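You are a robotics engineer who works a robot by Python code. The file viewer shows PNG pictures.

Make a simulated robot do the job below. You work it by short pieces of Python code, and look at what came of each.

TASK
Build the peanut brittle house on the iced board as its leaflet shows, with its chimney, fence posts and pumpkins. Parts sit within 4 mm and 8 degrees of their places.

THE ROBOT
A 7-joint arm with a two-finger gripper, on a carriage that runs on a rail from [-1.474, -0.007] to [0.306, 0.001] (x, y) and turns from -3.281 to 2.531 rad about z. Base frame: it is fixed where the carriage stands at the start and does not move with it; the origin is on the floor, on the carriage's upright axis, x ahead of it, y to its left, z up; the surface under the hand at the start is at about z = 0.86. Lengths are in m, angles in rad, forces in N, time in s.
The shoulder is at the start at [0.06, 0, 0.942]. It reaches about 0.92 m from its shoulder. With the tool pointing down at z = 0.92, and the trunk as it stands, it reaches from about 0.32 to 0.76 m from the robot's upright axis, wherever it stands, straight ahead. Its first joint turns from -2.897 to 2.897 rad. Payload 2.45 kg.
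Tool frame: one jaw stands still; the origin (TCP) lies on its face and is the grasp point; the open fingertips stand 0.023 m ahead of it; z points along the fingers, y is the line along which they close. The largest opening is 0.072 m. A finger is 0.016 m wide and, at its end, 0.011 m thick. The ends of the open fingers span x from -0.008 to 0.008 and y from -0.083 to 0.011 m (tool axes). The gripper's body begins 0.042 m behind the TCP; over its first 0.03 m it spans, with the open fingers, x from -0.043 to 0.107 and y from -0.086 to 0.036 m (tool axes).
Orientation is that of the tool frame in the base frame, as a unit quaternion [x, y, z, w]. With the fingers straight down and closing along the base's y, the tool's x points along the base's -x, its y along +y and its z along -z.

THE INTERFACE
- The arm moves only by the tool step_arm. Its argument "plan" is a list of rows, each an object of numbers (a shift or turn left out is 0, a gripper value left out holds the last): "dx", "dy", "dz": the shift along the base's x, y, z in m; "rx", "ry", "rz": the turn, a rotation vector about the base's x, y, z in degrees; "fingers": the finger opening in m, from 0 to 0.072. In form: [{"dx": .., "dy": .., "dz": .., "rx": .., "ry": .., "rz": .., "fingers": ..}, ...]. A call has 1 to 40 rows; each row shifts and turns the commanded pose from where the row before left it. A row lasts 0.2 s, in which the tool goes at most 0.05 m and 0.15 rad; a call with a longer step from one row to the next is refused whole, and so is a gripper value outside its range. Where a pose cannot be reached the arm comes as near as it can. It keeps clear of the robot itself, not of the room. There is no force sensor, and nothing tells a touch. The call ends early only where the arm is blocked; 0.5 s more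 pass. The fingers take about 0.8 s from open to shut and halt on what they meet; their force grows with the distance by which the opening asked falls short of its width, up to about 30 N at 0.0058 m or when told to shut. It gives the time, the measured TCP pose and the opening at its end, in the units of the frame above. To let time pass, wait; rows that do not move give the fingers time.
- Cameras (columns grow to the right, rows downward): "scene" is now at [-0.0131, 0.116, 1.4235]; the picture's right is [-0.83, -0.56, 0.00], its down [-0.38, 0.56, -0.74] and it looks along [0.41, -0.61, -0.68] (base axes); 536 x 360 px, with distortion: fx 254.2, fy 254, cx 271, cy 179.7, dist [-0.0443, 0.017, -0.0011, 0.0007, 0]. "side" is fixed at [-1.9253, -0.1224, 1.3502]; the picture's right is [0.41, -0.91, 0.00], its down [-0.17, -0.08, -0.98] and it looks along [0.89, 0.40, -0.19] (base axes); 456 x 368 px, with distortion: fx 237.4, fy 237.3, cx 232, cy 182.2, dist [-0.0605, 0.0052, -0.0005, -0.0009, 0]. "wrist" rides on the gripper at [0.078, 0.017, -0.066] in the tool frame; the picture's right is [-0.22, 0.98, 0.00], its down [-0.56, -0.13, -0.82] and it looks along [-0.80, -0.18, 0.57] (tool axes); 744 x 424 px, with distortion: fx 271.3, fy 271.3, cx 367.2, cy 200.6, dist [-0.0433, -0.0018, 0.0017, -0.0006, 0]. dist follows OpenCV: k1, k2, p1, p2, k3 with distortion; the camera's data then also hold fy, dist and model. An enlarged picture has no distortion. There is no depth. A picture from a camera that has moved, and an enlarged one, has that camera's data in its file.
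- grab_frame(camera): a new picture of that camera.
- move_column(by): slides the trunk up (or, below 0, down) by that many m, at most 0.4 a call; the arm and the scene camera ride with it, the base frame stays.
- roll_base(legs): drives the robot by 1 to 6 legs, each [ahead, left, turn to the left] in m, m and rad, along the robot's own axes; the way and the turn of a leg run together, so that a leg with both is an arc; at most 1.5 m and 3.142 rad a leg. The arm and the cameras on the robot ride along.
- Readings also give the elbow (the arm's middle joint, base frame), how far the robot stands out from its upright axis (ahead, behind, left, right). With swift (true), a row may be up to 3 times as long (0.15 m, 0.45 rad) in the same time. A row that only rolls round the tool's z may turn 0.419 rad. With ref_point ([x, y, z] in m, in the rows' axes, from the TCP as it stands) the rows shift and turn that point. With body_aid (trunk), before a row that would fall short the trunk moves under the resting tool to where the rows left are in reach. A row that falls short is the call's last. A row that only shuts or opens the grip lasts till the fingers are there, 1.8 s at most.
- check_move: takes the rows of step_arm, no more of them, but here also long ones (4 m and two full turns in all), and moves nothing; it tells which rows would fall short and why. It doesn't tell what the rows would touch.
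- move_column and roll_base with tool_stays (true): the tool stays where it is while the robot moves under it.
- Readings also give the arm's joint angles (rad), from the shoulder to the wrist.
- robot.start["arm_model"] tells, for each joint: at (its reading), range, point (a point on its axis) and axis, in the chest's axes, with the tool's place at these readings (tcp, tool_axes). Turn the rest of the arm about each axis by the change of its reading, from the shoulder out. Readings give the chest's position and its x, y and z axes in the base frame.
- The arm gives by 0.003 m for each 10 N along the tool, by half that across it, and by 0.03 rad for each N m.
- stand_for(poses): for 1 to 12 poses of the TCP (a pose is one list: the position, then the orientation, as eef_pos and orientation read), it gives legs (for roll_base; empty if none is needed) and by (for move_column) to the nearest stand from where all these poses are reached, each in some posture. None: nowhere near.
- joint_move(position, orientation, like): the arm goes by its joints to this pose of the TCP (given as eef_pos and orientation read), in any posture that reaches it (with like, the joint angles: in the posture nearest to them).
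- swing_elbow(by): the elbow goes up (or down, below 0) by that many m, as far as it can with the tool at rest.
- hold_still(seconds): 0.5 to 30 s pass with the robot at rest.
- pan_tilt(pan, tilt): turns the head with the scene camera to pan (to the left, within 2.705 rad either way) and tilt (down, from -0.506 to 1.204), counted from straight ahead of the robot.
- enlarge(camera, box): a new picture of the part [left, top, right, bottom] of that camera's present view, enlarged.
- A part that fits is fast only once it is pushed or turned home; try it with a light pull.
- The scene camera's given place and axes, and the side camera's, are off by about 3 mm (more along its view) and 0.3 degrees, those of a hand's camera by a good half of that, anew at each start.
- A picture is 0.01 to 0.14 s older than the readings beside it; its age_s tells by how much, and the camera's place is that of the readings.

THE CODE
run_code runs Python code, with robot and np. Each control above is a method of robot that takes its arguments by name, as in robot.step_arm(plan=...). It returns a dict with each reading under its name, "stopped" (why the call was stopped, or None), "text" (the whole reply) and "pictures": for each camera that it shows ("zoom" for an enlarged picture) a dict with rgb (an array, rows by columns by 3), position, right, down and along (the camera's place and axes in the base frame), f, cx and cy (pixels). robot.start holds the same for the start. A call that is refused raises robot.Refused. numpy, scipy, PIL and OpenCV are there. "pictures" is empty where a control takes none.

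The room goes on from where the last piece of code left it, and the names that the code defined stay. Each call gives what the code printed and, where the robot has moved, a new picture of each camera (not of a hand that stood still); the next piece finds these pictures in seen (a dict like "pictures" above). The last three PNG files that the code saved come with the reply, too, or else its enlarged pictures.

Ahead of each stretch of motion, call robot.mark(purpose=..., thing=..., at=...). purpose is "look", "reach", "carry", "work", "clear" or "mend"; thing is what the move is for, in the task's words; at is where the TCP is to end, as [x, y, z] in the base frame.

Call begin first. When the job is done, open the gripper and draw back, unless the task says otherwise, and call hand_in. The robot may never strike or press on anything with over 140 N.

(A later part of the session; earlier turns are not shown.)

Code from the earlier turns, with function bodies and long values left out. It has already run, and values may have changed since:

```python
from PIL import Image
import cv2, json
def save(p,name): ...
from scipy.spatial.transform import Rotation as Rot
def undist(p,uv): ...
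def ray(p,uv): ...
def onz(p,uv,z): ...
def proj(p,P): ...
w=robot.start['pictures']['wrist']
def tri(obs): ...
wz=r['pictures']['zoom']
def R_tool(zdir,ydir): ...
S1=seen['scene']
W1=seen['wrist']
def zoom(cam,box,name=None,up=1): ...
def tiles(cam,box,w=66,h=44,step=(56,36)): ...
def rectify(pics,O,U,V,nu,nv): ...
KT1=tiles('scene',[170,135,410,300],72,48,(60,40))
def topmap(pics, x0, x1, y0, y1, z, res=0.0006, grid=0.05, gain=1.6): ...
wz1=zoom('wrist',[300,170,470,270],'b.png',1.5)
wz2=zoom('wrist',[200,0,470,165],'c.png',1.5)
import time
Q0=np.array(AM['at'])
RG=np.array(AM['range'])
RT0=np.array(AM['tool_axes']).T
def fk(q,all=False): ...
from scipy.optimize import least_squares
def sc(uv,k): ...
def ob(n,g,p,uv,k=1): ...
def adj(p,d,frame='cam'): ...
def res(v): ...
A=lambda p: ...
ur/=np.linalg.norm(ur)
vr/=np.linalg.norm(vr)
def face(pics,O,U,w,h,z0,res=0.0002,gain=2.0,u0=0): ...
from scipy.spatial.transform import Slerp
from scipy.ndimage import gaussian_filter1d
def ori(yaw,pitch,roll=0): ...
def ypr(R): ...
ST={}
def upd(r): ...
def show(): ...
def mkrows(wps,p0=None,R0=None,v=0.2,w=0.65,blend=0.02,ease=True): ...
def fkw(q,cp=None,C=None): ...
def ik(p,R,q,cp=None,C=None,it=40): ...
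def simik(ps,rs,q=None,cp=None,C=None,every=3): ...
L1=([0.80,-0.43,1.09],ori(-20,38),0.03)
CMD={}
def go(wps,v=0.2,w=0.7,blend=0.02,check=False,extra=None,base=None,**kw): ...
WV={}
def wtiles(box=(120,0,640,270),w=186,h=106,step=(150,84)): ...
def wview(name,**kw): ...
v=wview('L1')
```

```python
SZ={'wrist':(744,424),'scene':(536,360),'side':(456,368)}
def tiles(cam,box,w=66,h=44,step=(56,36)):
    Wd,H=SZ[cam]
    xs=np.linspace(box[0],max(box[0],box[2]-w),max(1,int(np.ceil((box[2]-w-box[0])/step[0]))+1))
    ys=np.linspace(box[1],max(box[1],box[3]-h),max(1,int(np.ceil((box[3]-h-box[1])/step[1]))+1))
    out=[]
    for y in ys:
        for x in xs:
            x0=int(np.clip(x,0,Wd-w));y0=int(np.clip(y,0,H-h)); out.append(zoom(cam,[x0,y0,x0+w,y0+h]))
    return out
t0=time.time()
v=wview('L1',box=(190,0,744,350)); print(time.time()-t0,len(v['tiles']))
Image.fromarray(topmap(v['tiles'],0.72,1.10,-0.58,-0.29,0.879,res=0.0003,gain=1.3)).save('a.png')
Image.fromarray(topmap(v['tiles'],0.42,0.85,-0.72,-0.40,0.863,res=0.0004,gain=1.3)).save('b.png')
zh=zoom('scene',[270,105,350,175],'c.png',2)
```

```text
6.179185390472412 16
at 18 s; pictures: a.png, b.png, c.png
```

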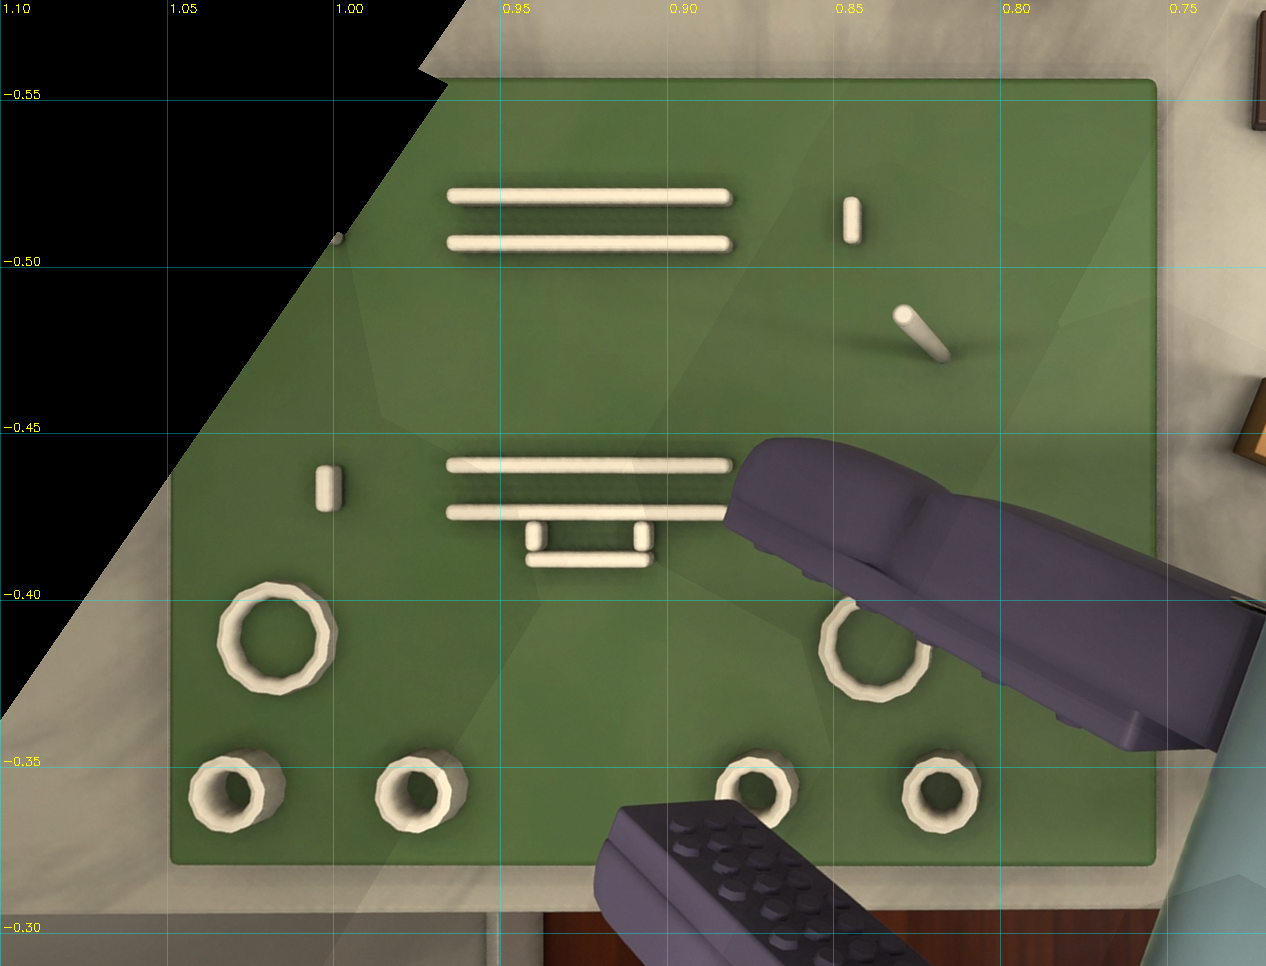

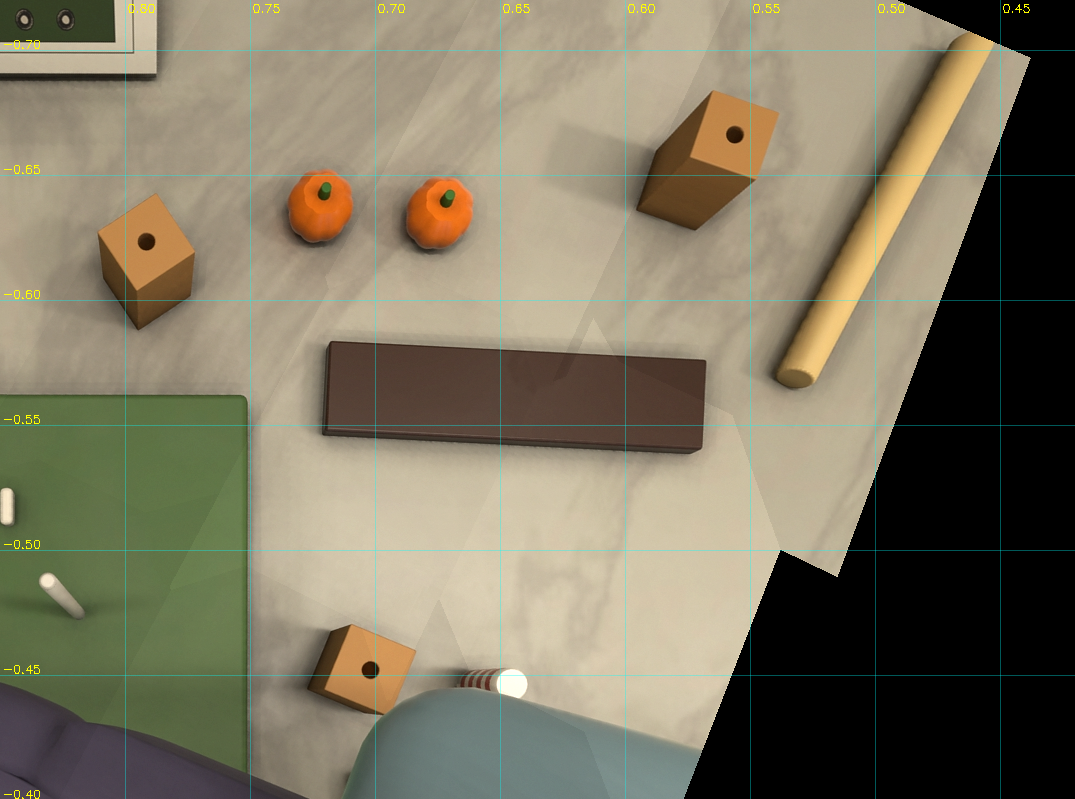

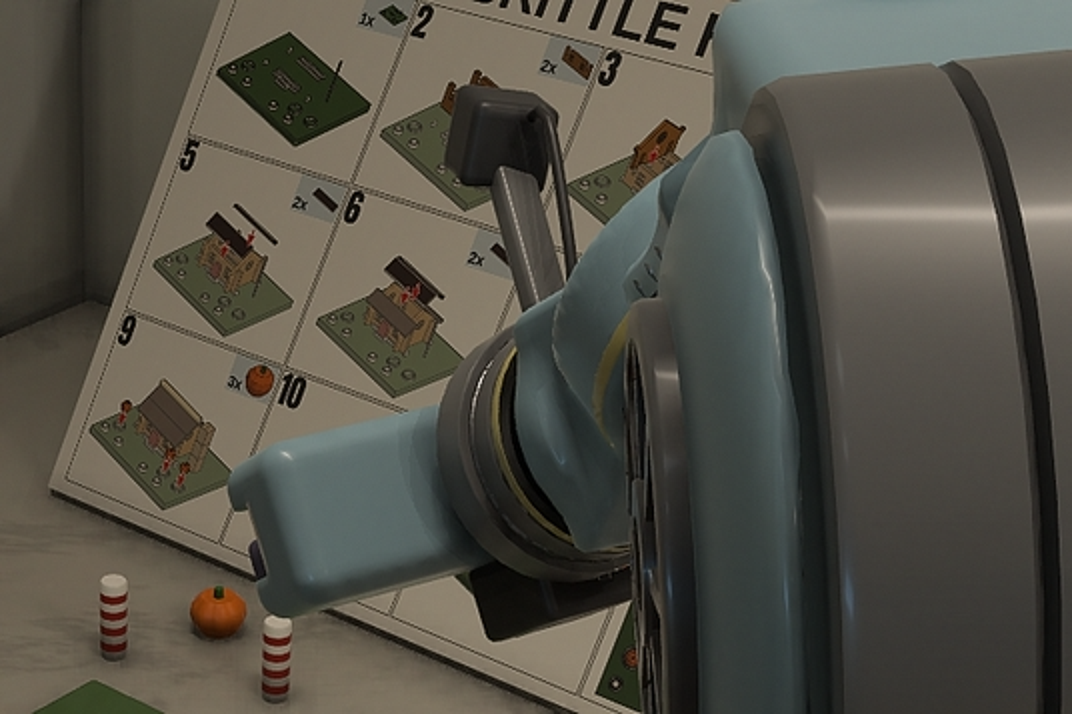

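```python
r=go([([0.92,-0.425,1.05],ori(-12,25),None),([1.02,-0.42,1.0],ori(-6,16),None)])
v=wview('L2',box=(130,0,744,270))
Image.fromarray(topmap(v['tiles'],0.93,1.33,-0.70,-0.29,0.864,res=0.0004,gain=1.3)).save('a.png')
```

```text
t 20.2 p [ 1.0217 -0.4204  1.0013] ypr [-5.63 16.04  0.11] gap 0.0303 q [ 0.042  0.824 -0.127  1.309  1.798  0.731  0.817] chest z 0.9429 stopped None
   rows 10 err mm [ 1.7 -0.4  1.3] deg [0.11 0.03 0.34]
at 20 s; pictures: scene, wrist, side, a.png
```

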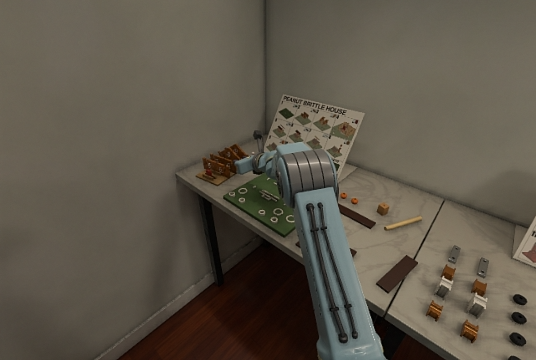

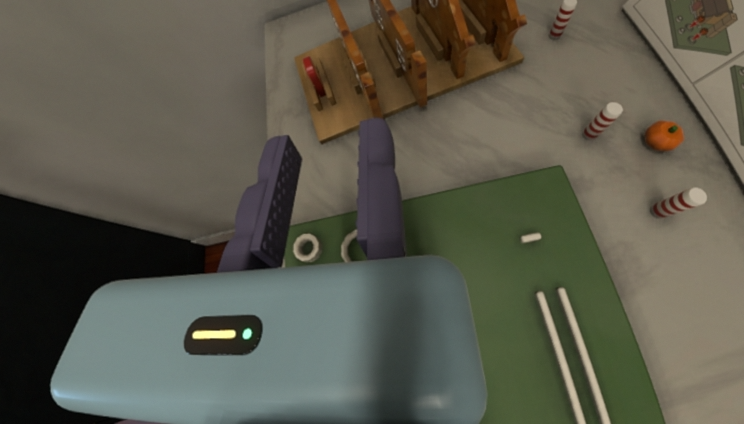

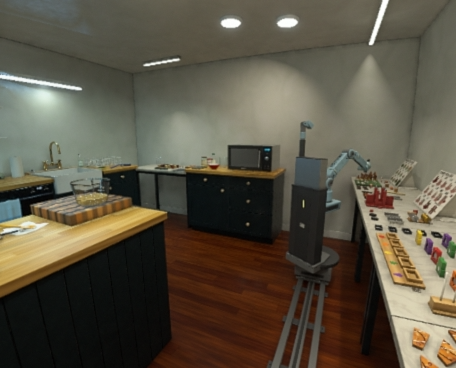

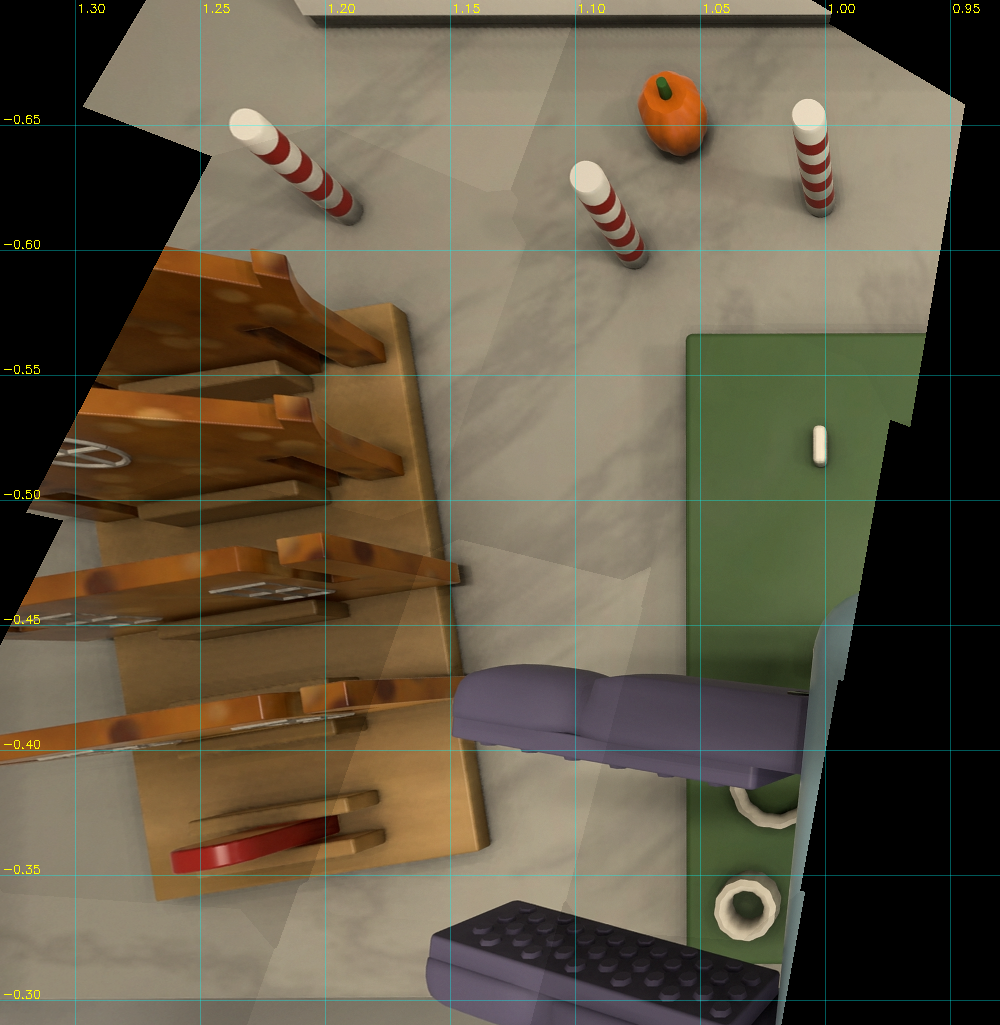

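```python
WV['L2']['tiles']+=tiles('wrist',(470,230,700,424),186,106,(150,84))
WV['W1']=dict(tiles=[wz1,wz2],full=W1)
WV['S1']=dict(tiles=KT1,full=S1)
FE=dict(f4=[1.0265,-0.343,0.886],f3=[0.9715,-0.343,0.886],f1=[0.8175,-0.343,0.886],p3=[1.016,-0.3885,0.880],sBN=[0.844,-0.514,0.880],sBF=[1.001,-0.514,0.880],sFF=[1.001,-0.434,0.880],
 gBo=[0.964,-0.521,0.880],gBi=[0.964,-0.507,0.880],gBoN=[0.882,-0.521,0.880],stick=[0.816,-0.474,0.9694],c1=[0.7068,-0.4519,0.8912],c2=[0.7887,-0.6084,0.8905],pB=[1.0749,-0.5991,0.8943],pC=[1.001,-0.621,0.8934],pA=[1.1922,-0.6182,0.8935])
def patchmont(views,feats,half=0.018,res=0.0002,gain=1.4,cams=None):
    n=int(2*half/res);rows=[]
    for vn in views:
        row=[]
        pics=WV[vn]['tiles'] if cams is None else [cams(vn,p) for p in WV[vn]['tiles']]
        for f in feats:
            P=np.array(FE[f]);im=rectify(pics,P+[half,-half,0],[-res,0,0],[0,res,0],n,n);im=np.clip(im*gain,0,255).astype(np.uint8)
            c=n//2
            for k in range(-4,5):
                if k: cv2.circle(im,(c+k*20,c),1,(255,0,255),-1);cv2.circle(im,(c,c+k*20),1,(255,0,255),-1)
            cv2.drawMarker(im,(c,c),(255,0,0),cv2.MARKER_CROSS,9,1);cv2.putText(im,vn+' '+f,(2,12),0,0.4,(255,255,0),1);row.append(im)
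        rows.append(np.hstack(row))
    return np.vstack(rows)
fl=list(FE)
Image.fromarray(patchmont(['L1','L2','W1','S1'],fl[:8])).save('a.png')
Image.fromarray(patchmont(['L1','L2','W1','S1'],fl[8:])).save('b.png')
```

```text
at 20 s; pictures: a.png, b.png
```

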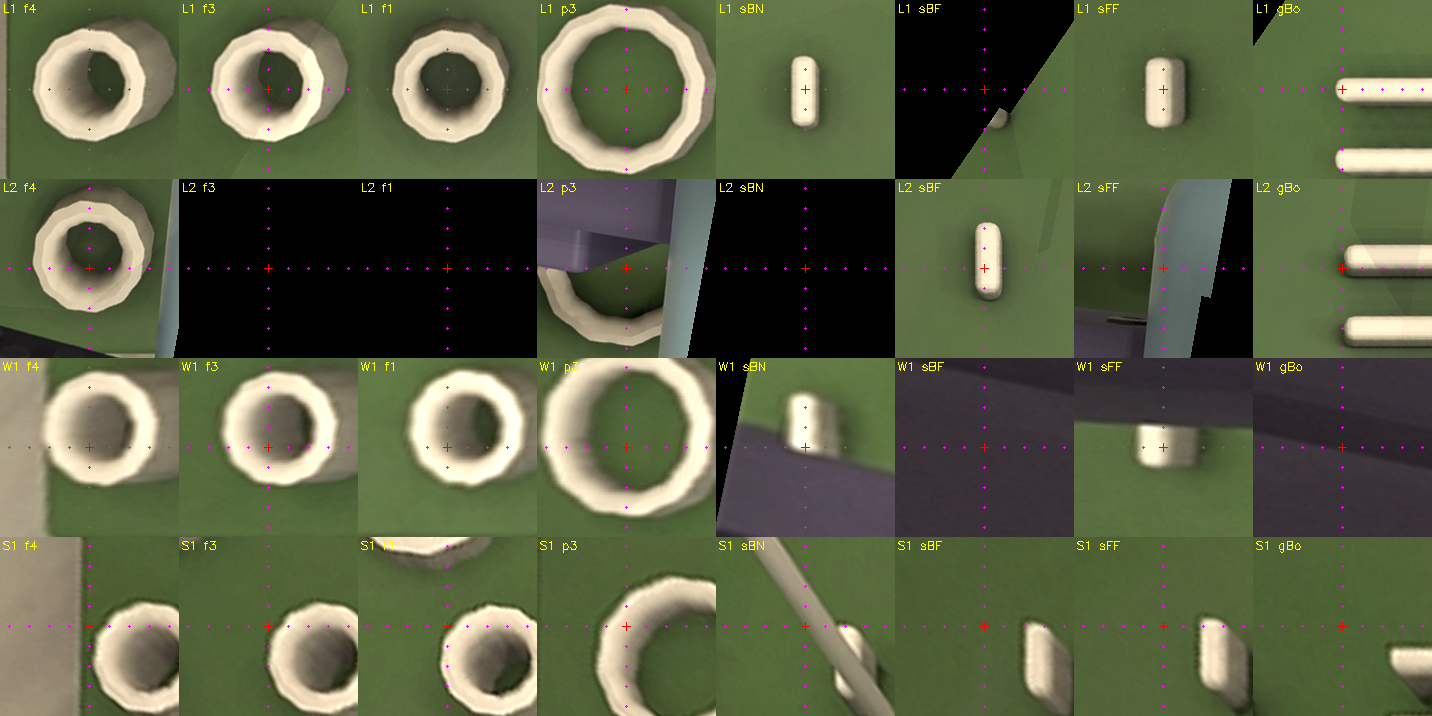

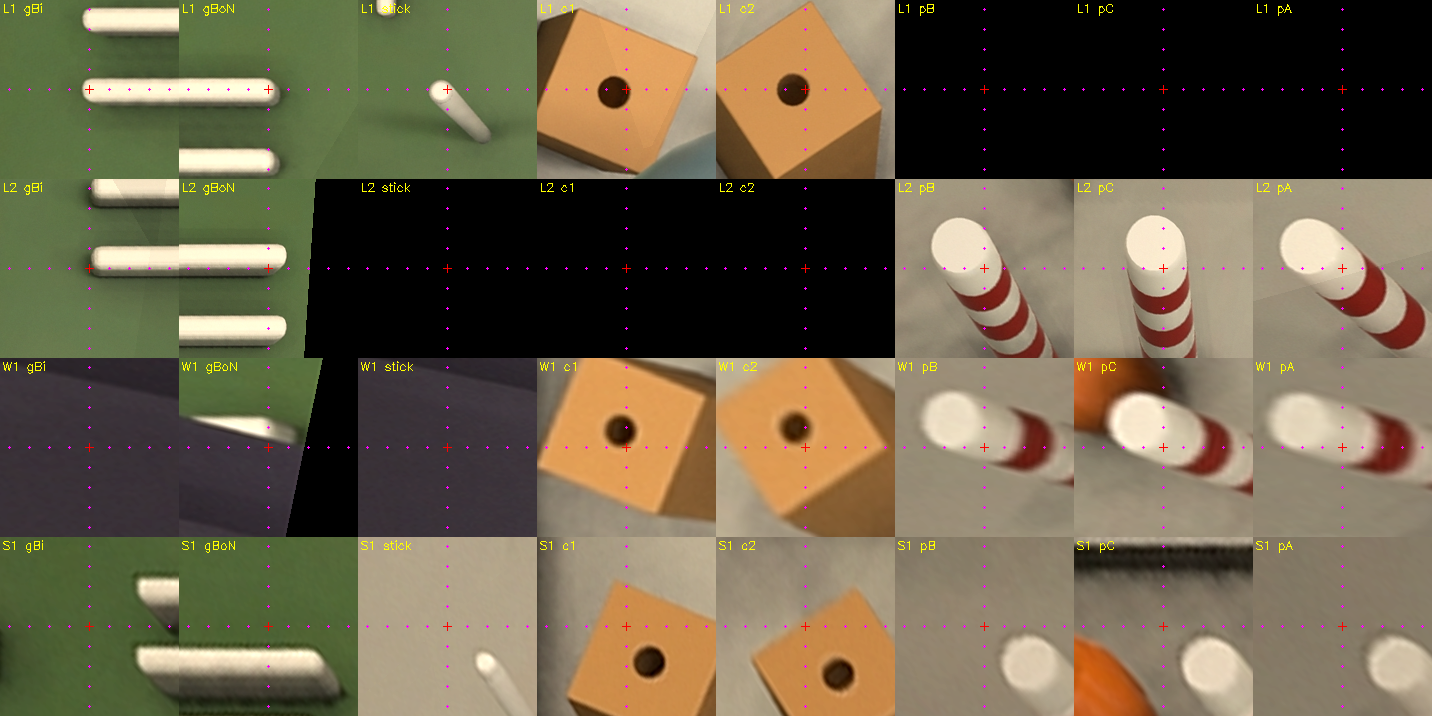

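```python
OBS=[]  # (view, feature, 3D point on the nominal ray)
def addobs(view,feats,picks,half=0.018,res=0.0002,row=0):
    n=int(2*half/res)
    for f,(u,v) in picks.items():
        k=feats.index(f);P=np.array(FE[f])+[half-(u-k*n)*res,-half+(v-row*n)*res,0]; OBS.append((view,f,P))
fa,fb=fl[:8],fl[8:]
addobs('L1',fa,dict(f4=(89,85),f3=(267,85),f1=(448,86),p3=(619,88),sBN=(805,91),sFF=(1161,92),gBo=(1347,90)),row=0)
addobs('L2',fa,dict(f4=(88,256),sBF=(988,258),gBo=(1355,256)),row=1)
addobs('W1',fa,dict(f4=(101,428),f3=(279,428),f1=(466,428),p3=(628,431)),row=2)
addobs('S1',fa,dict(f4=(150,657),f3=(325,657),f1=(497,658),p3=(682,661),sBF=(1036,657),sFF=(1211,653),gBo=(1401,658)),row=3)
addobs('L1',fb,dict(gBi=(93,90),gBoN=(265,90),stick=(440,91),c1=(614,92),c2=(793,89)),row=0)
addobs('L2',fb,dict(gBi=(102,257),gBoN=(276,255),pB=(958,244),pC=(1154,242),pA=(1307,245)),row=1)
addobs('W1',fb,dict(c1=(620,430),c2=(795,427),pB=(949,418),pC=(1136,420),pA=(1296,419)),row=2)
addobs('S1',fb,dict(gBi=(147,658),gBoN=(315,659),stick=(485,661),c1=(649,662),c2=(838,675),pB=(1029,662),pC=(1209,663),pA=(1394,662)),row=3)
GROUPS=[['f4','f3','f1'],['sBN','sBF','sFF','gBo','gBi','gBoN'],['c1','c2'],['pA','pB','pC']]
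def camR(p): return np.c_[p['right'],p['down'],p['along']]
def BA(sp=0.0005,sr=0.0015,verbose=True):
    views=sorted({o[0] for o in OBS});fs=sorted({o[1] for o in OBS});nv=len(views)
    cam={v:WV[v]['tiles'][0] for v in views}
    dirs=[]
    for v,f,P in OBS:
        d=camR(cam[v]).T@(P-cam[v]['position']);dirs.append(d/np.linalg.norm(d))
    def res(x):
        dW,dS=x[:6],x[6:12];dv=x[12:12+6*nv].reshape(-1,6);X=dict(zip(fs,x[12+6*nv:].reshape(-1,3)));out=[]
        cc={v:adj(cam[v],(dS if v[0]=='S' else dW)+dv[i]) for i,v in enumerate(views)}
        for (v,f,P),d in zip(OBS,dirs):
            e=camR(cc[v]).T@(X[f]-cc[v]['position']); L=np.linalg.norm(e); out+=list(np.cross(e,d)/(0.00015+0.0003*L))
        for g in GROUPS:
            g=[f for f in g if f in X]
            for f in g[1:]: out.append((X[f][2]-X[g[0]][2])/0.0002)
        for f in fs: out.append((X[f][2]-FE[f][2])/0.02)
        out+=list(dW/np.r_[[.0016]*3,[.003]*3])+list(dS/np.r_[[.003]*3,[.005]*3])+list((dv/np.r_[[sp]*3,[sr]*3]).ravel())
        return np.array(out)
    s=least_squares(res,np.r_[np.zeros(12+6*nv),np.array([FE[f] for f in fs]).ravel()],x_scale=0.001)
    x=s.x;cov=np.linalg.inv(s.jac.T@s.jac);sd=np.sqrt(np.diag(cov))
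    out=dict(dW=x[:6],dS=x[6:12],dv=dict(zip(views,x[12:12+6*nv].reshape(-1,6))),X=dict(zip(fs,x[12+6*nv:].reshape(-1,3))))
    if verbose:
        print('cost',2*s.cost,'n',len(OBS));print('dW',x[:6]*1000,'sd',sd[:6]*1000);print('dS',x[6:12]*1000)
        for v in views: print(v,(out['dv'][v]*1000).round(2))
        for i,f in enumerate(fs): print(f,out['X'][f],(sd[12+6*nv+3*i:15+6*nv+3*i]*1000).round(1))
    return out
CAL=BA()
for n in ('L1','L2'):
    v=WV[n];pp,RR,_,_=fkw(v['q']);print(n,(pp-v['p'])*1000,np.degrees((Rot.from_matrix(RR)*v['R'].inv()).as_rotvec()), v['R'].inv().apply(v['full']['position']-v['p']))
```

```text
cost 19.37476397184685 n 44
dW [ 1.7213  0.4153  0.8791  1.8168 -0.3381  1.7538] sd [0.6248 0.7637 1.1706 1.2415 1.4481 1.9549]
dS [-1.0794 -1.6895 -2.2181  5.3654 -0.2519 -2.1767]
L1 [ 0.44 -0.06 -0.33  0.54  1.25 -1.15]
L2 [-0.35  0.14  0.23 -0.22 -0.74  1.27]
S1 [-0.03 -0.05 -0.06  0.48 -0.02 -0.2 ]
W1 [ 0.07 -0.04  0.19  0.13 -0.6   0.31]
c1 [ 0.7087 -0.4537  0.8905] [0.8 0.6 1.3]
c2 [ 0.7903 -0.6105  0.8905] [1.  0.7 1.3]
f1 [ 0.8168 -0.3454  0.8832] [0.9 0.5 1.3]
f3 [ 0.9723 -0.3457  0.8833] [1.1 0.6 1.3]
f4 [ 1.0275 -0.3458  0.8833] [1.1 0.6 1.3]
gBi [ 0.9616 -0.5091  0.8811] [1.  0.6 1.3]
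gBo [ 0.9615 -0.5231  0.881 ] [1.  0.7 1.3]
gBoN [ 0.8814 -0.523   0.881 ] [0.9 0.6 1.3]
p3 [ 1.0179 -0.391   0.8778] [1.2 0.6 1.4]
pA [ 1.1953 -0.6214  0.8951] [1.6 1.1 1.4]
pB [ 1.0785 -0.603   0.8951] [1.3 0.9 1.4]
pC [ 1.002  -0.6237  0.8951] [1.2 0.8 1.3]
sBF [ 0.9999 -0.5159  0.8811] [1.1 0.7 1.3]
sBN [ 0.843  -0.5157  0.881 ] [0.9 0.6 1.3]
sFF [ 1.     -0.4359  0.881 ] [1.1 0.6 1.3]
stick [ 0.8164 -0.4757  0.9702] [0.9 0.6 1.3]
L1 [-0.813  -0.519   1.2595] [-0.0566  0.0551 -0.2143] [ 0.0772  0.0174 -0.0664]
L2 [-1.303   0.0533  0.9314] [ 0.1153 -0.0725 -0.1192] [ 0.0768  0.019  -0.0671]
at 20 s; pictures: none, as the robot has not moved
```

```python
WV['W1'].update(p=np.array([0.5131,-0.4241,1.2169]),R=Rot.from_quat([-0.006,1.0,-0.001,0.0]),q=np.array([0.548,0.168,-0.131,1.33,-0.649,2.016,-1.894]))
WV['W0']=dict(full=w,tiles=[wz],p=np.array([0.204,-0.4293,1.2161]),R=Rot.from_quat([0,1,0,-0.001]),q=Q0)
def rel(n):
    v=WV[n];return v['R'].inv().apply(v['full']['position']-v['p']), v['R'].inv()*Rot.from_matrix(camR(v['full']))
R0c=rel('W0')[1]
for n in ('W0','W1','L1','L2'):
    t,R=rel(n);print(n,t*1000,np.degrees((R*R0c.inv()).as_rotvec()))
for i in range(3):
    p=robot.grab_frame(camera='wrist')['pictures']['wrist'];print(p['position'],p['along'],p['age_s'])
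print(WV['L2']['tiles'][0]['position'],seen['wrist']['position'],ST['raw']['pictures']['wrist']['position'] if ST['raw']['pictures'] else None, ST['raw']['pictures'].keys())
print(seen['scene']['position'],S1['position'],seen['scene']['along'],S1['along'])
print(ST['raw']['text'])
```

```text
W0 [ 80.0328  16.6    -66.3401] [0. 0. 0.]
W1 [ 79.6971  17.3243 -66.6338] [-0.1067  0.1667  0.0367]
L1 [ 77.2234  17.3636 -66.3586] [-0.1766  0.2163  0.1562]
L2 [ 76.7746  19.0015 -67.1411] [-0.2405  0.15    0.0559]
[ 0.9767 -0.4352  1.0936] [ 0.3473  0.1453 -0.9264] 0.095
[ 0.9767 -0.4352  1.0936] [ 0.3473  0.1453 -0.9264] 0.095
[ 0.9767 -0.4352  1.0936] [ 0.3473  0.1453 -0.9264] 0.095
[ 0.9767 -0.4352  1.0936] [ 0.9767 -0.4352  1.0936] None dict_keys([])
[0.4054 0.1245 1.4378] [0.4054 0.1244 1.4378] [ 0.5604 -0.6215 -0.5474] [ 0.5604 -0.6215 -0.5474]
t: 20.2
eef_pos: [1.0217, -0.4204, 1.0013]
orientation: [0.798, -0.04, 0.601, 0.029]
finger_gap: 0.0303
joint angles: [0.042, 0.824, -0.127, 1.309, 1.798, 0.731, 0.817]
elbow: [0.6228, -0.2099, 1.1868]
joints allow a turn about the tool's z of: [2.269, -4.014]
trunk travel left (down, up): [-0.425, 0.165]
robot x, y, heading: [0.303, -0.0016, -0.533]
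stands out: [0.859, 1.766, 0.222, 1.127]
chest position: [0.3025, 0.0011, 0.9429]
chest axes: [[0.8595, -0.5111, 0.0001], [0.5111, 0.8595, 0.0], [0.0, 0.0001, 1.0]]
head pan, tilt: [-0.3, 0.579]
at 20 s; pictures: none, as the robot has not moved
```

```python
CAL=BA(sp=0.00007,sr=0.0001)
```

```text
cost 39.05277340648241 n 44
dW [ 2.5216  0.6739  0.7089  2.8455 -2.6774  7.219 ] sd [0.48   0.5064 0.6577 0.7848 1.0238 0.8049]
dS [-2.9558 -3.0677 -1.8964  4.46    2.1488  2.1034]
L1 [ 0.03 -0.01 -0.03  0.01  0.03 -0.02]
L2 [-0.03  0.01  0.02 -0.   -0.02  0.02]
S1 [-0. -0. -0.  0.  0.  0.]
W1 [ 0.   -0.    0.01 -0.   -0.01  0.01]
c1 [ 0.7085 -0.4526  0.8906] [0.4 0.2 0.8]
c2 [ 0.789  -0.6095  0.8905] [0.4 0.4 0.8]
f1 [ 0.8172 -0.345   0.8836] [0.4 0.2 0.8]
f3 [ 0.9727 -0.3462  0.8837] [0.6 0.3 0.8]
f4 [ 1.0277 -0.3465  0.8837] [0.6 0.3 0.8]
gBi [ 0.9611 -0.5095  0.8808] [0.5 0.4 0.9]
gBo [ 0.9609 -0.5235  0.8808] [0.5 0.4 0.9]
gBoN [ 0.8808 -0.523   0.8807] [0.4 0.4 0.9]
p3 [ 1.0181 -0.3917  0.878 ] [0.8 0.3 1. ]
pA [ 1.1944 -0.6228  0.8947] [1.  0.7 1. ]
pB [ 1.0776 -0.6039  0.8947] [0.8 0.6 1. ]
pC [ 1.001  -0.6243  0.8948] [0.6 0.6 1. ]
sBF [ 0.9994 -0.5166  0.8809] [0.6 0.4 0.9]
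sBN [ 0.8423 -0.5152  0.8808] [0.5 0.4 0.9]
sFF [ 1.     -0.4366  0.8808] [0.6 0.4 0.9]
stick [ 0.8159 -0.4753  0.9702] [0.5 0.4 1. ]
at 20 s; pictures: none, as the robot has not moved
```

```python
CAL=BA(sp=0.0002,sr=0.0006,verbose=False)
def cw(p): return adj(p,CAL['dW'])
def cs(p): return adj(p,CAL['dS'])
print(CAL['dW']*1000,CAL['dS']*1000)
def gridmap(pics,c,z,hx,hy,res=0.0002,gain=1.5,step=0.01,yaw=0):
    # image up = +x (turned by yaw), image left = +y ; ticks in mm from c
    a=np.radians(yaw);ex=np.array([np.cos(a),np.sin(a),0]);ey=np.array([-np.sin(a),np.cos(a),0])
    nu=int(round(2*hy/res));nv=int(round(2*hx/res))
    img=rectify(pics,np.array([c[0],c[1],z])+ex*hx+ey*hy,-ey*res,-ex*res,nu,nv);img=np.clip(img*gain,0,255).astype(np.uint8);ov=img.copy()
    for k in range(-int(hy/step),int(hy/step)+1):
        u=int(round((hy-k*step)/res));cv2.line(ov,(u,0),(u,nv),(0,255,255) if k else (255,0,0),1);cv2.putText(img,str(int(round(k*step*1000))),(u+2,10),0,0.35,(255,255,0),1)
    for k in range(-int(hx/step),int(hx/step)+1):
        v=int(round((hx-k*step)/res));cv2.line(ov,(0,v),(nu,v),(0,255,255) if k else (255,0,0),1);cv2.putText(img,str(int(round(k*step*1000))),(2,v-2),0,0.35,(255,255,0),1)
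    return cv2.addWeighted(ov,.3,img,.7,0)
E1=np.array([1.138,-0.429])
ims=[gridmap([cw(p) for p in WV['L2']['tiles']],E1+0.05*ur[:2],0.919,0.07,0.06,yaw=9.2),gridmap([cs(p) for p in RT0] if 'RT0' in dir() else [cs(p) for p in KT1],E1+0.05*ur[:2],0.919,0.07,0.06,yaw=9.2)]
Image.fromarray(np.hstack(ims)).save('a.png')
for yaw in (2,4,6,8):
    R=ori(yaw,15);tcp=np.array([E1[0],E1[1]-0.0035,0.908])-0.008*R.as_matrix()[:,2]
    rows,ps,rs=mkrows([(tcp,R,None)],CMD['p'],CMD['R']);print(yaw,tcp,robot.check_move(plan=rows)['text'],simik(ps,rs,every=0)[-1].round(2))
```

```text
[ 2.177   0.5718  0.8006  2.5202 -1.6149  4.7458] [-2.1019 -2.436  -2.0252  5.0425  1.0208  0.1378]
Traceback (most recent call last):
  File "code25", line 17, in <module>
    ims=[gridmap([cw(p) for p in WV['L2']['tiles']],E1+0.05*ur[:2],0.919,0.07,0.06,yaw=9.2),gridmap([cs(p) for p in RT0] if 'RT0' in dir() else [cs(p) for p in KT1],E1+0.05*ur[:2],0.919,0.07,0.06,yaw=9.2)]
                                                                                                     ~~^^^
  File "code25", line 4, in cs
    def cs(p): return adj(p,CAL['dS'])
                      ~~~^^^^^^^^^^^^^
  File "code14", line 16, in adj
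    Rc=np.c_[p['right'],p['down'],p['along']]
             ~^^^^^^^^^
IndexError: only integers, slices (`:`), ellipsis (`...`), numpy.newaxis (`None`) and integer or boolean arrays are valid indices
at 20 s; pictures: none, as the robot has not moved
```

```python
ims=[gridmap([cw(p) for p in WV['L2']['tiles']],E1+0.05*ur[:2],0.919,0.07,0.06,yaw=9.2),gridmap([cs(p) for p in KT1],E1+0.05*ur[:2],0.919,0.07,0.06,yaw=9.2)]
Image.fromarray(np.hstack(ims)).save('a.png')
for yaw in (2,4,6,8):
    R=ori(yaw,15);tcp=np.array([E1[0],E1[1]-0.0035,0.908])-0.008*R.as_matrix()[:,2]
    rows,ps,rs=mkrows([(tcp,R,None)],CMD['p'],CMD['R']);print(yaw,tcp,robot.check_move(plan=rows)['text'],simik(ps,rs,every=0)[-1].round(2))
```

```text
2 [ 1.1303 -0.4328  0.9101] every row is in reach [ 0.02  1.34 -0.2   0.49  1.46  0.77  1.3 ]
4 [ 1.1303 -0.433   0.9101] every row is in reach [ 0.03  1.38 -0.22  0.39  1.4   0.82  1.36]
6 [ 1.1303 -0.4333  0.9101] every row is in reach [ 0.05  1.46 -0.27  0.21  1.33  0.87  1.48]
8 [ 1.1303 -0.4336  0.9101] would fall short: row 7 (row 7: the arm is stretched; short by 0.004 m and 0.0 rad; no clear posture reaches the last pose from here; with body_aid the robot looks for a place from which the rows are in reach) [ 0.05  1.42 -0.23  0.31  1.34  0.91  1.38]
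at 20 s; pictures: scene, wrist, side, a.png
```

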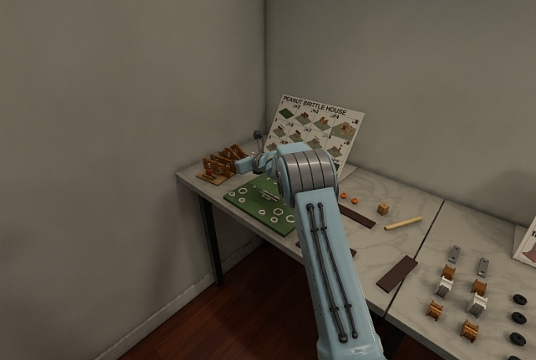

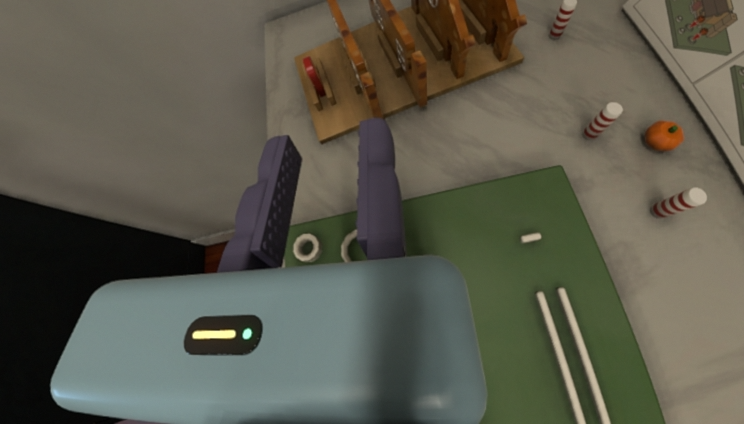

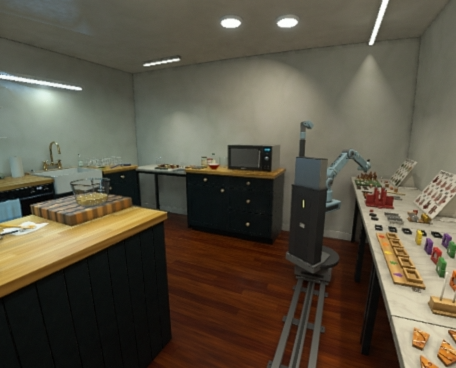

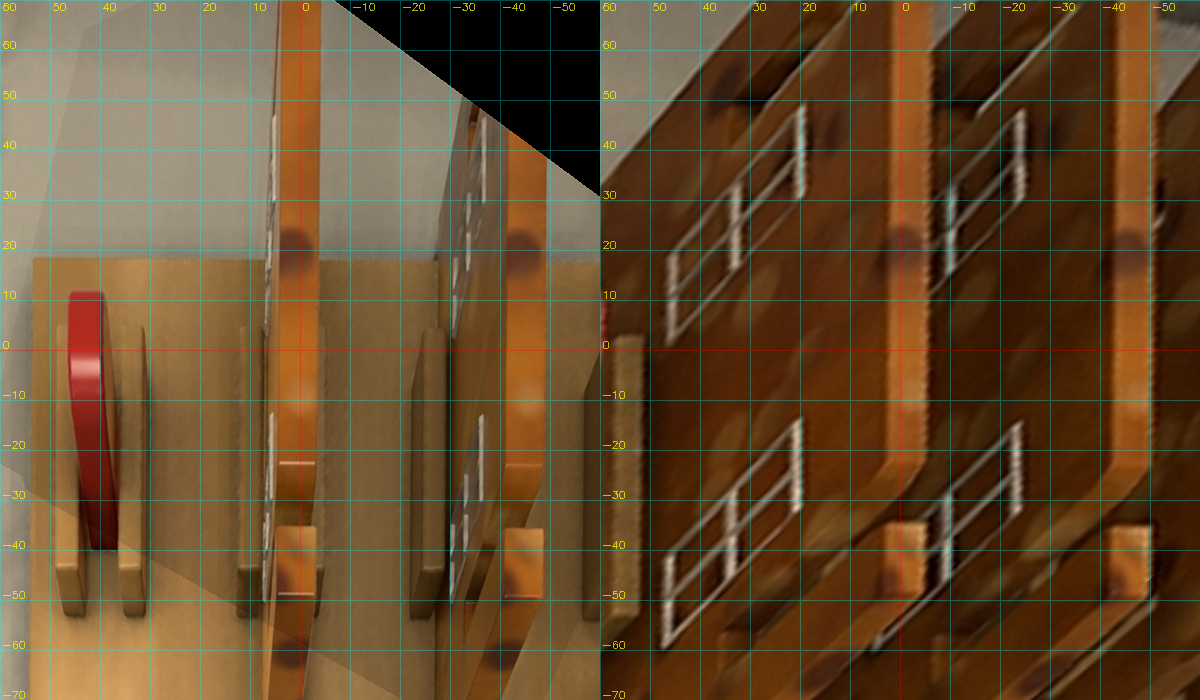

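```python
Rg=ori(4,15);zg=Rg.as_matrix()[:,2];hg=np.array([np.cos(np.radians(4)),np.sin(np.radians(4)),0])
corner=np.array([1.1396,-0.432,0])
G1=corner-0.007*hg+np.array([0,-0.001,0.911])
r=go([(G1-0.045*hg+[0,0,0.02],Rg,None),(G1-0.022*hg,Rg,None,0.1)])
def toolmap(pics,x0,ys,zs,res=0.0001,gain=1.5,step=0.005,T=None):
    """view of the plane x=x0 of the tool frame; image up = +z, right = +y"""
    p,R=T if T is not None else camtool(); M=R.as_matrix()
    nu=int(round((ys[1]-ys[0])/res));nv=int(round((zs[1]-zs[0])/res))
    img=rectify(pics,p+M@[x0,ys[0],zs[1]],M[:,1]*res,-M[:,2]*res,nu,nv);img=np.clip(img*gain,0,255).astype(np.uint8);ov=img.copy()
    for k in range(int(np.ceil(ys[0]/step)),int(ys[1]/step)+1):
        u=int(round((k*step-ys[0])/res));cv2.line(ov,(u,0),(u,nv),(0,255,255) if k else (255,0,0),1);cv2.putText(img,str(int(round(k*step*1000))),(u+2,10),0,0.35,(255,255,0),1)
    for k in range(int(np.ceil(zs[0]/step)),int(zs[1]/step)+1):
        v=int(round((zs[1]-k*step)/res));cv2.line(ov,(0,v),(nu,v),(0,255,255) if k else (255,0,0),1);cv2.putText(img,str(int(round(k*step*1000))),(2,v-2),0,0.35,(255,255,0),1)
    return cv2.addWeighted(ov,.3,img,.7,0)
v=wview('G1',box=(200,0,660,270))
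def mount():
    ts=[];Rs=[]
    for n,v in WV.items():
        if 'R' in v:
            t,R=rel(n);ts.append(t);Rs.append(R)
    return np.mean(ts,0),Rot.concatenate(Rs).mean(),np.std(ts,0),len(ts)
MT,MR,sd,n=mount();print(MT,sd,n,MR.as_matrix().T)
def camtool(p=None):
    p=robot.grab_frame(camera='wrist')['pictures']['wrist'] if p is None else p
    R=Rot.from_matrix(camR(p))*MR.inv(); return np.array(p['position'])-R.apply(MT),R
T=camtool();print(T[0],ypr(T[1]))
pics=[cw(p) for p in v['tiles']]
Image.fromarray(np.hstack([toolmap(pics,0.008,(-0.05,0.025),(-0.02,0.06),T=T),gridmap(pics,E1+0.01*ur[:2],0.92,0.06,0.05,res=0.00015,yaw=9.2)])).save('a.png')
```

```text
t 22.3 p [ 1.1107 -0.4358  0.9101] ypr [ 3.88 14.88  0.26] gap 0.0303 q [ 0.047  1.257 -0.141  0.667  1.499  0.829  1.124] chest z 0.9426 stopped None
   rows 8 err mm [ 0.  -0.8 -0.9] deg [ 0.26 -0.11 -0.19]
[ 0.0783  0.0173 -0.0665] [0.0013 0.001  0.0003] 5 [[-0.2183  0.9759 -0.0006]
 [-0.5598 -0.1258 -0.819 ]
 [-0.7994 -0.1784  0.5737]]
[ 1.1108 -0.4346  0.9095] [ 3.9512 14.8711  0.2442]
at 22 s; pictures: scene, wrist, side, a.png
```

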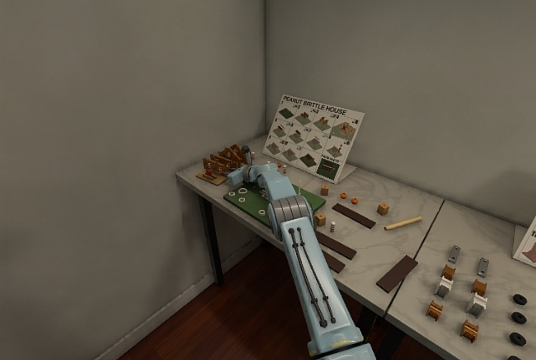

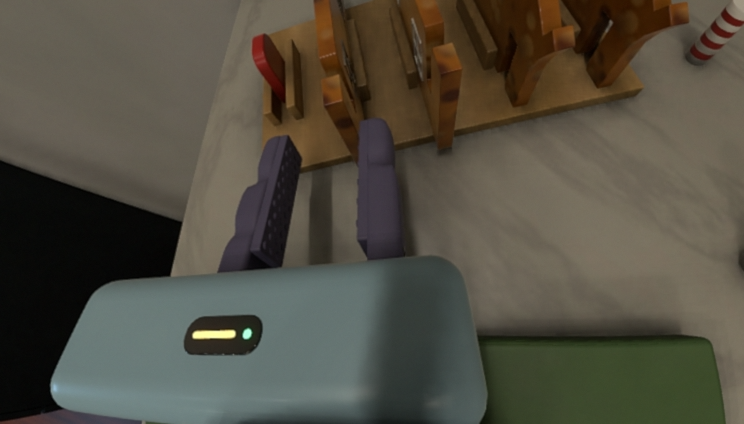

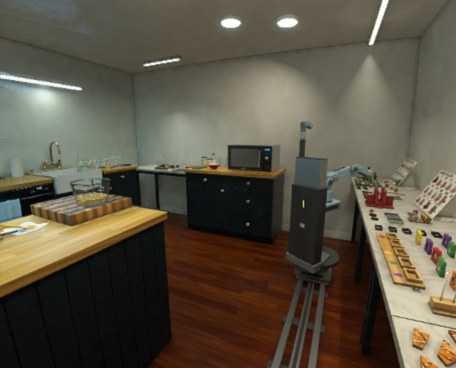

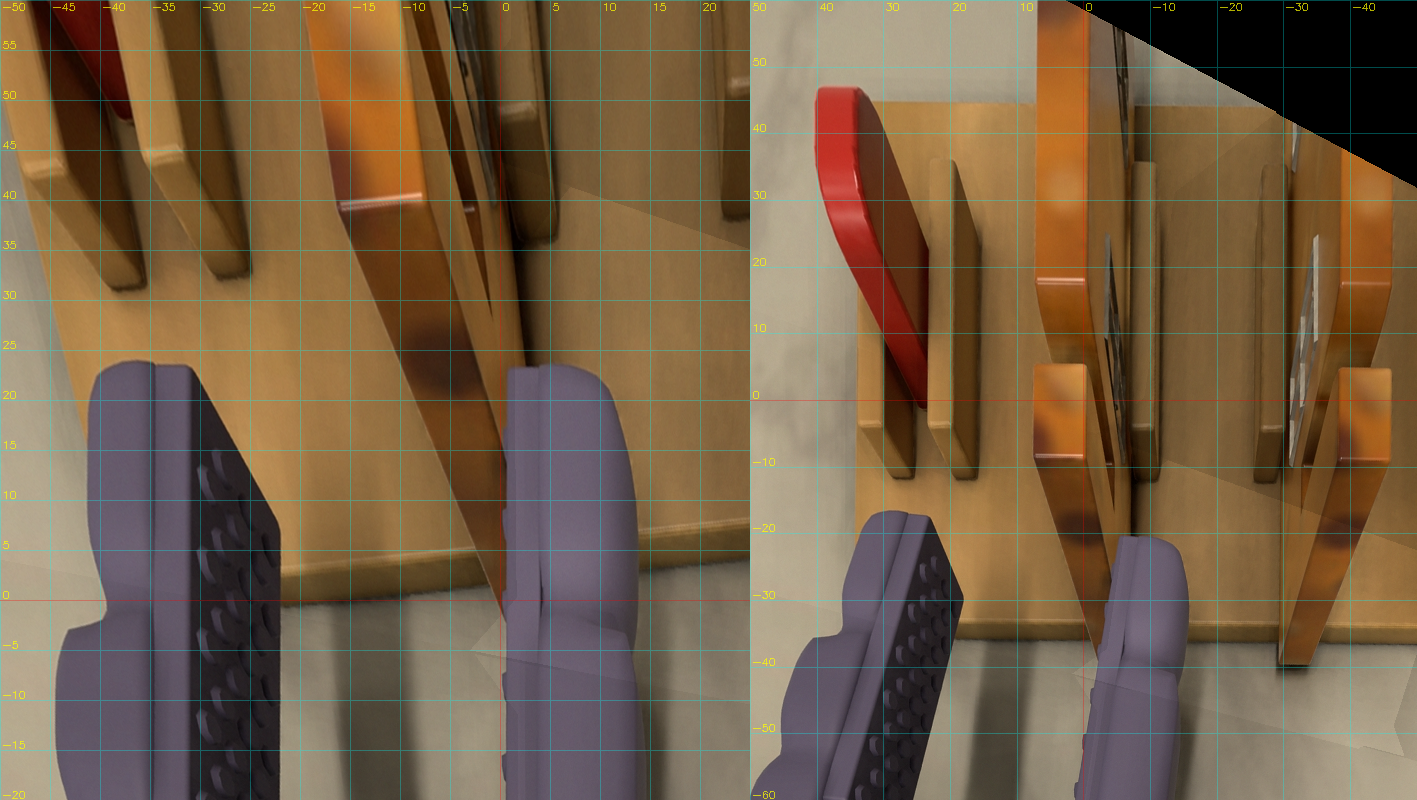

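```python
zb0=zoom('scene',[192,138,264,188])
r=go([(CMD['p']+0.022*hg+[0,0.0028,0],Rg,None,0.06)],extra=[{'fingers':0.0}])
zb1=zoom('scene',[192,138,264,188])
Image.fromarray(np.clip(np.hstack([zb0['rgb'],zb1['rgb']])*1.6,0,255).astype(np.uint8)).resize((1608,558)).save('a.png')
v=wview('G1b',box=(200,0,660,270));T=camtool();print(T[0],ypr(T[1]))
pics=[cw(p) for p in v['tiles']]
Image.fromarray(np.hstack([toolmap(pics,0.008,(-0.04,0.025),(-0.02,0.06),T=T),gridmap(pics,E1+0.02*ur[:2]+0.05*vr[:2],0.864,0.08,0.13,res=0.0002,yaw=9.2)])).save('b.png')
pics0=[cw(p) for p in WV['G1']['tiles']]
Image.fromarray(gridmap(pics0,E1+0.02*ur[:2]+0.05*vr[:2],0.864,0.08,0.13,res=0.0002,yaw=9.2)).save('c.png')
```

```text
t 24.3 p [ 1.1316 -0.4288  0.9111] ypr [ 4.37 14.71  0.32] gap 0.0083 q [ 0.028  1.372 -0.213  0.408  1.407  0.824  1.351] chest z 0.9426 stopped None
   rows 6 err mm [-1.   1.9  0.1] deg [ 0.33 -0.27  0.29]
[ 1.1318 -0.4298  0.911 ] [ 4.4703 14.7319  0.2822]
at 24 s; pictures: scene, wrist, side, a.png, b.png, c.png
```

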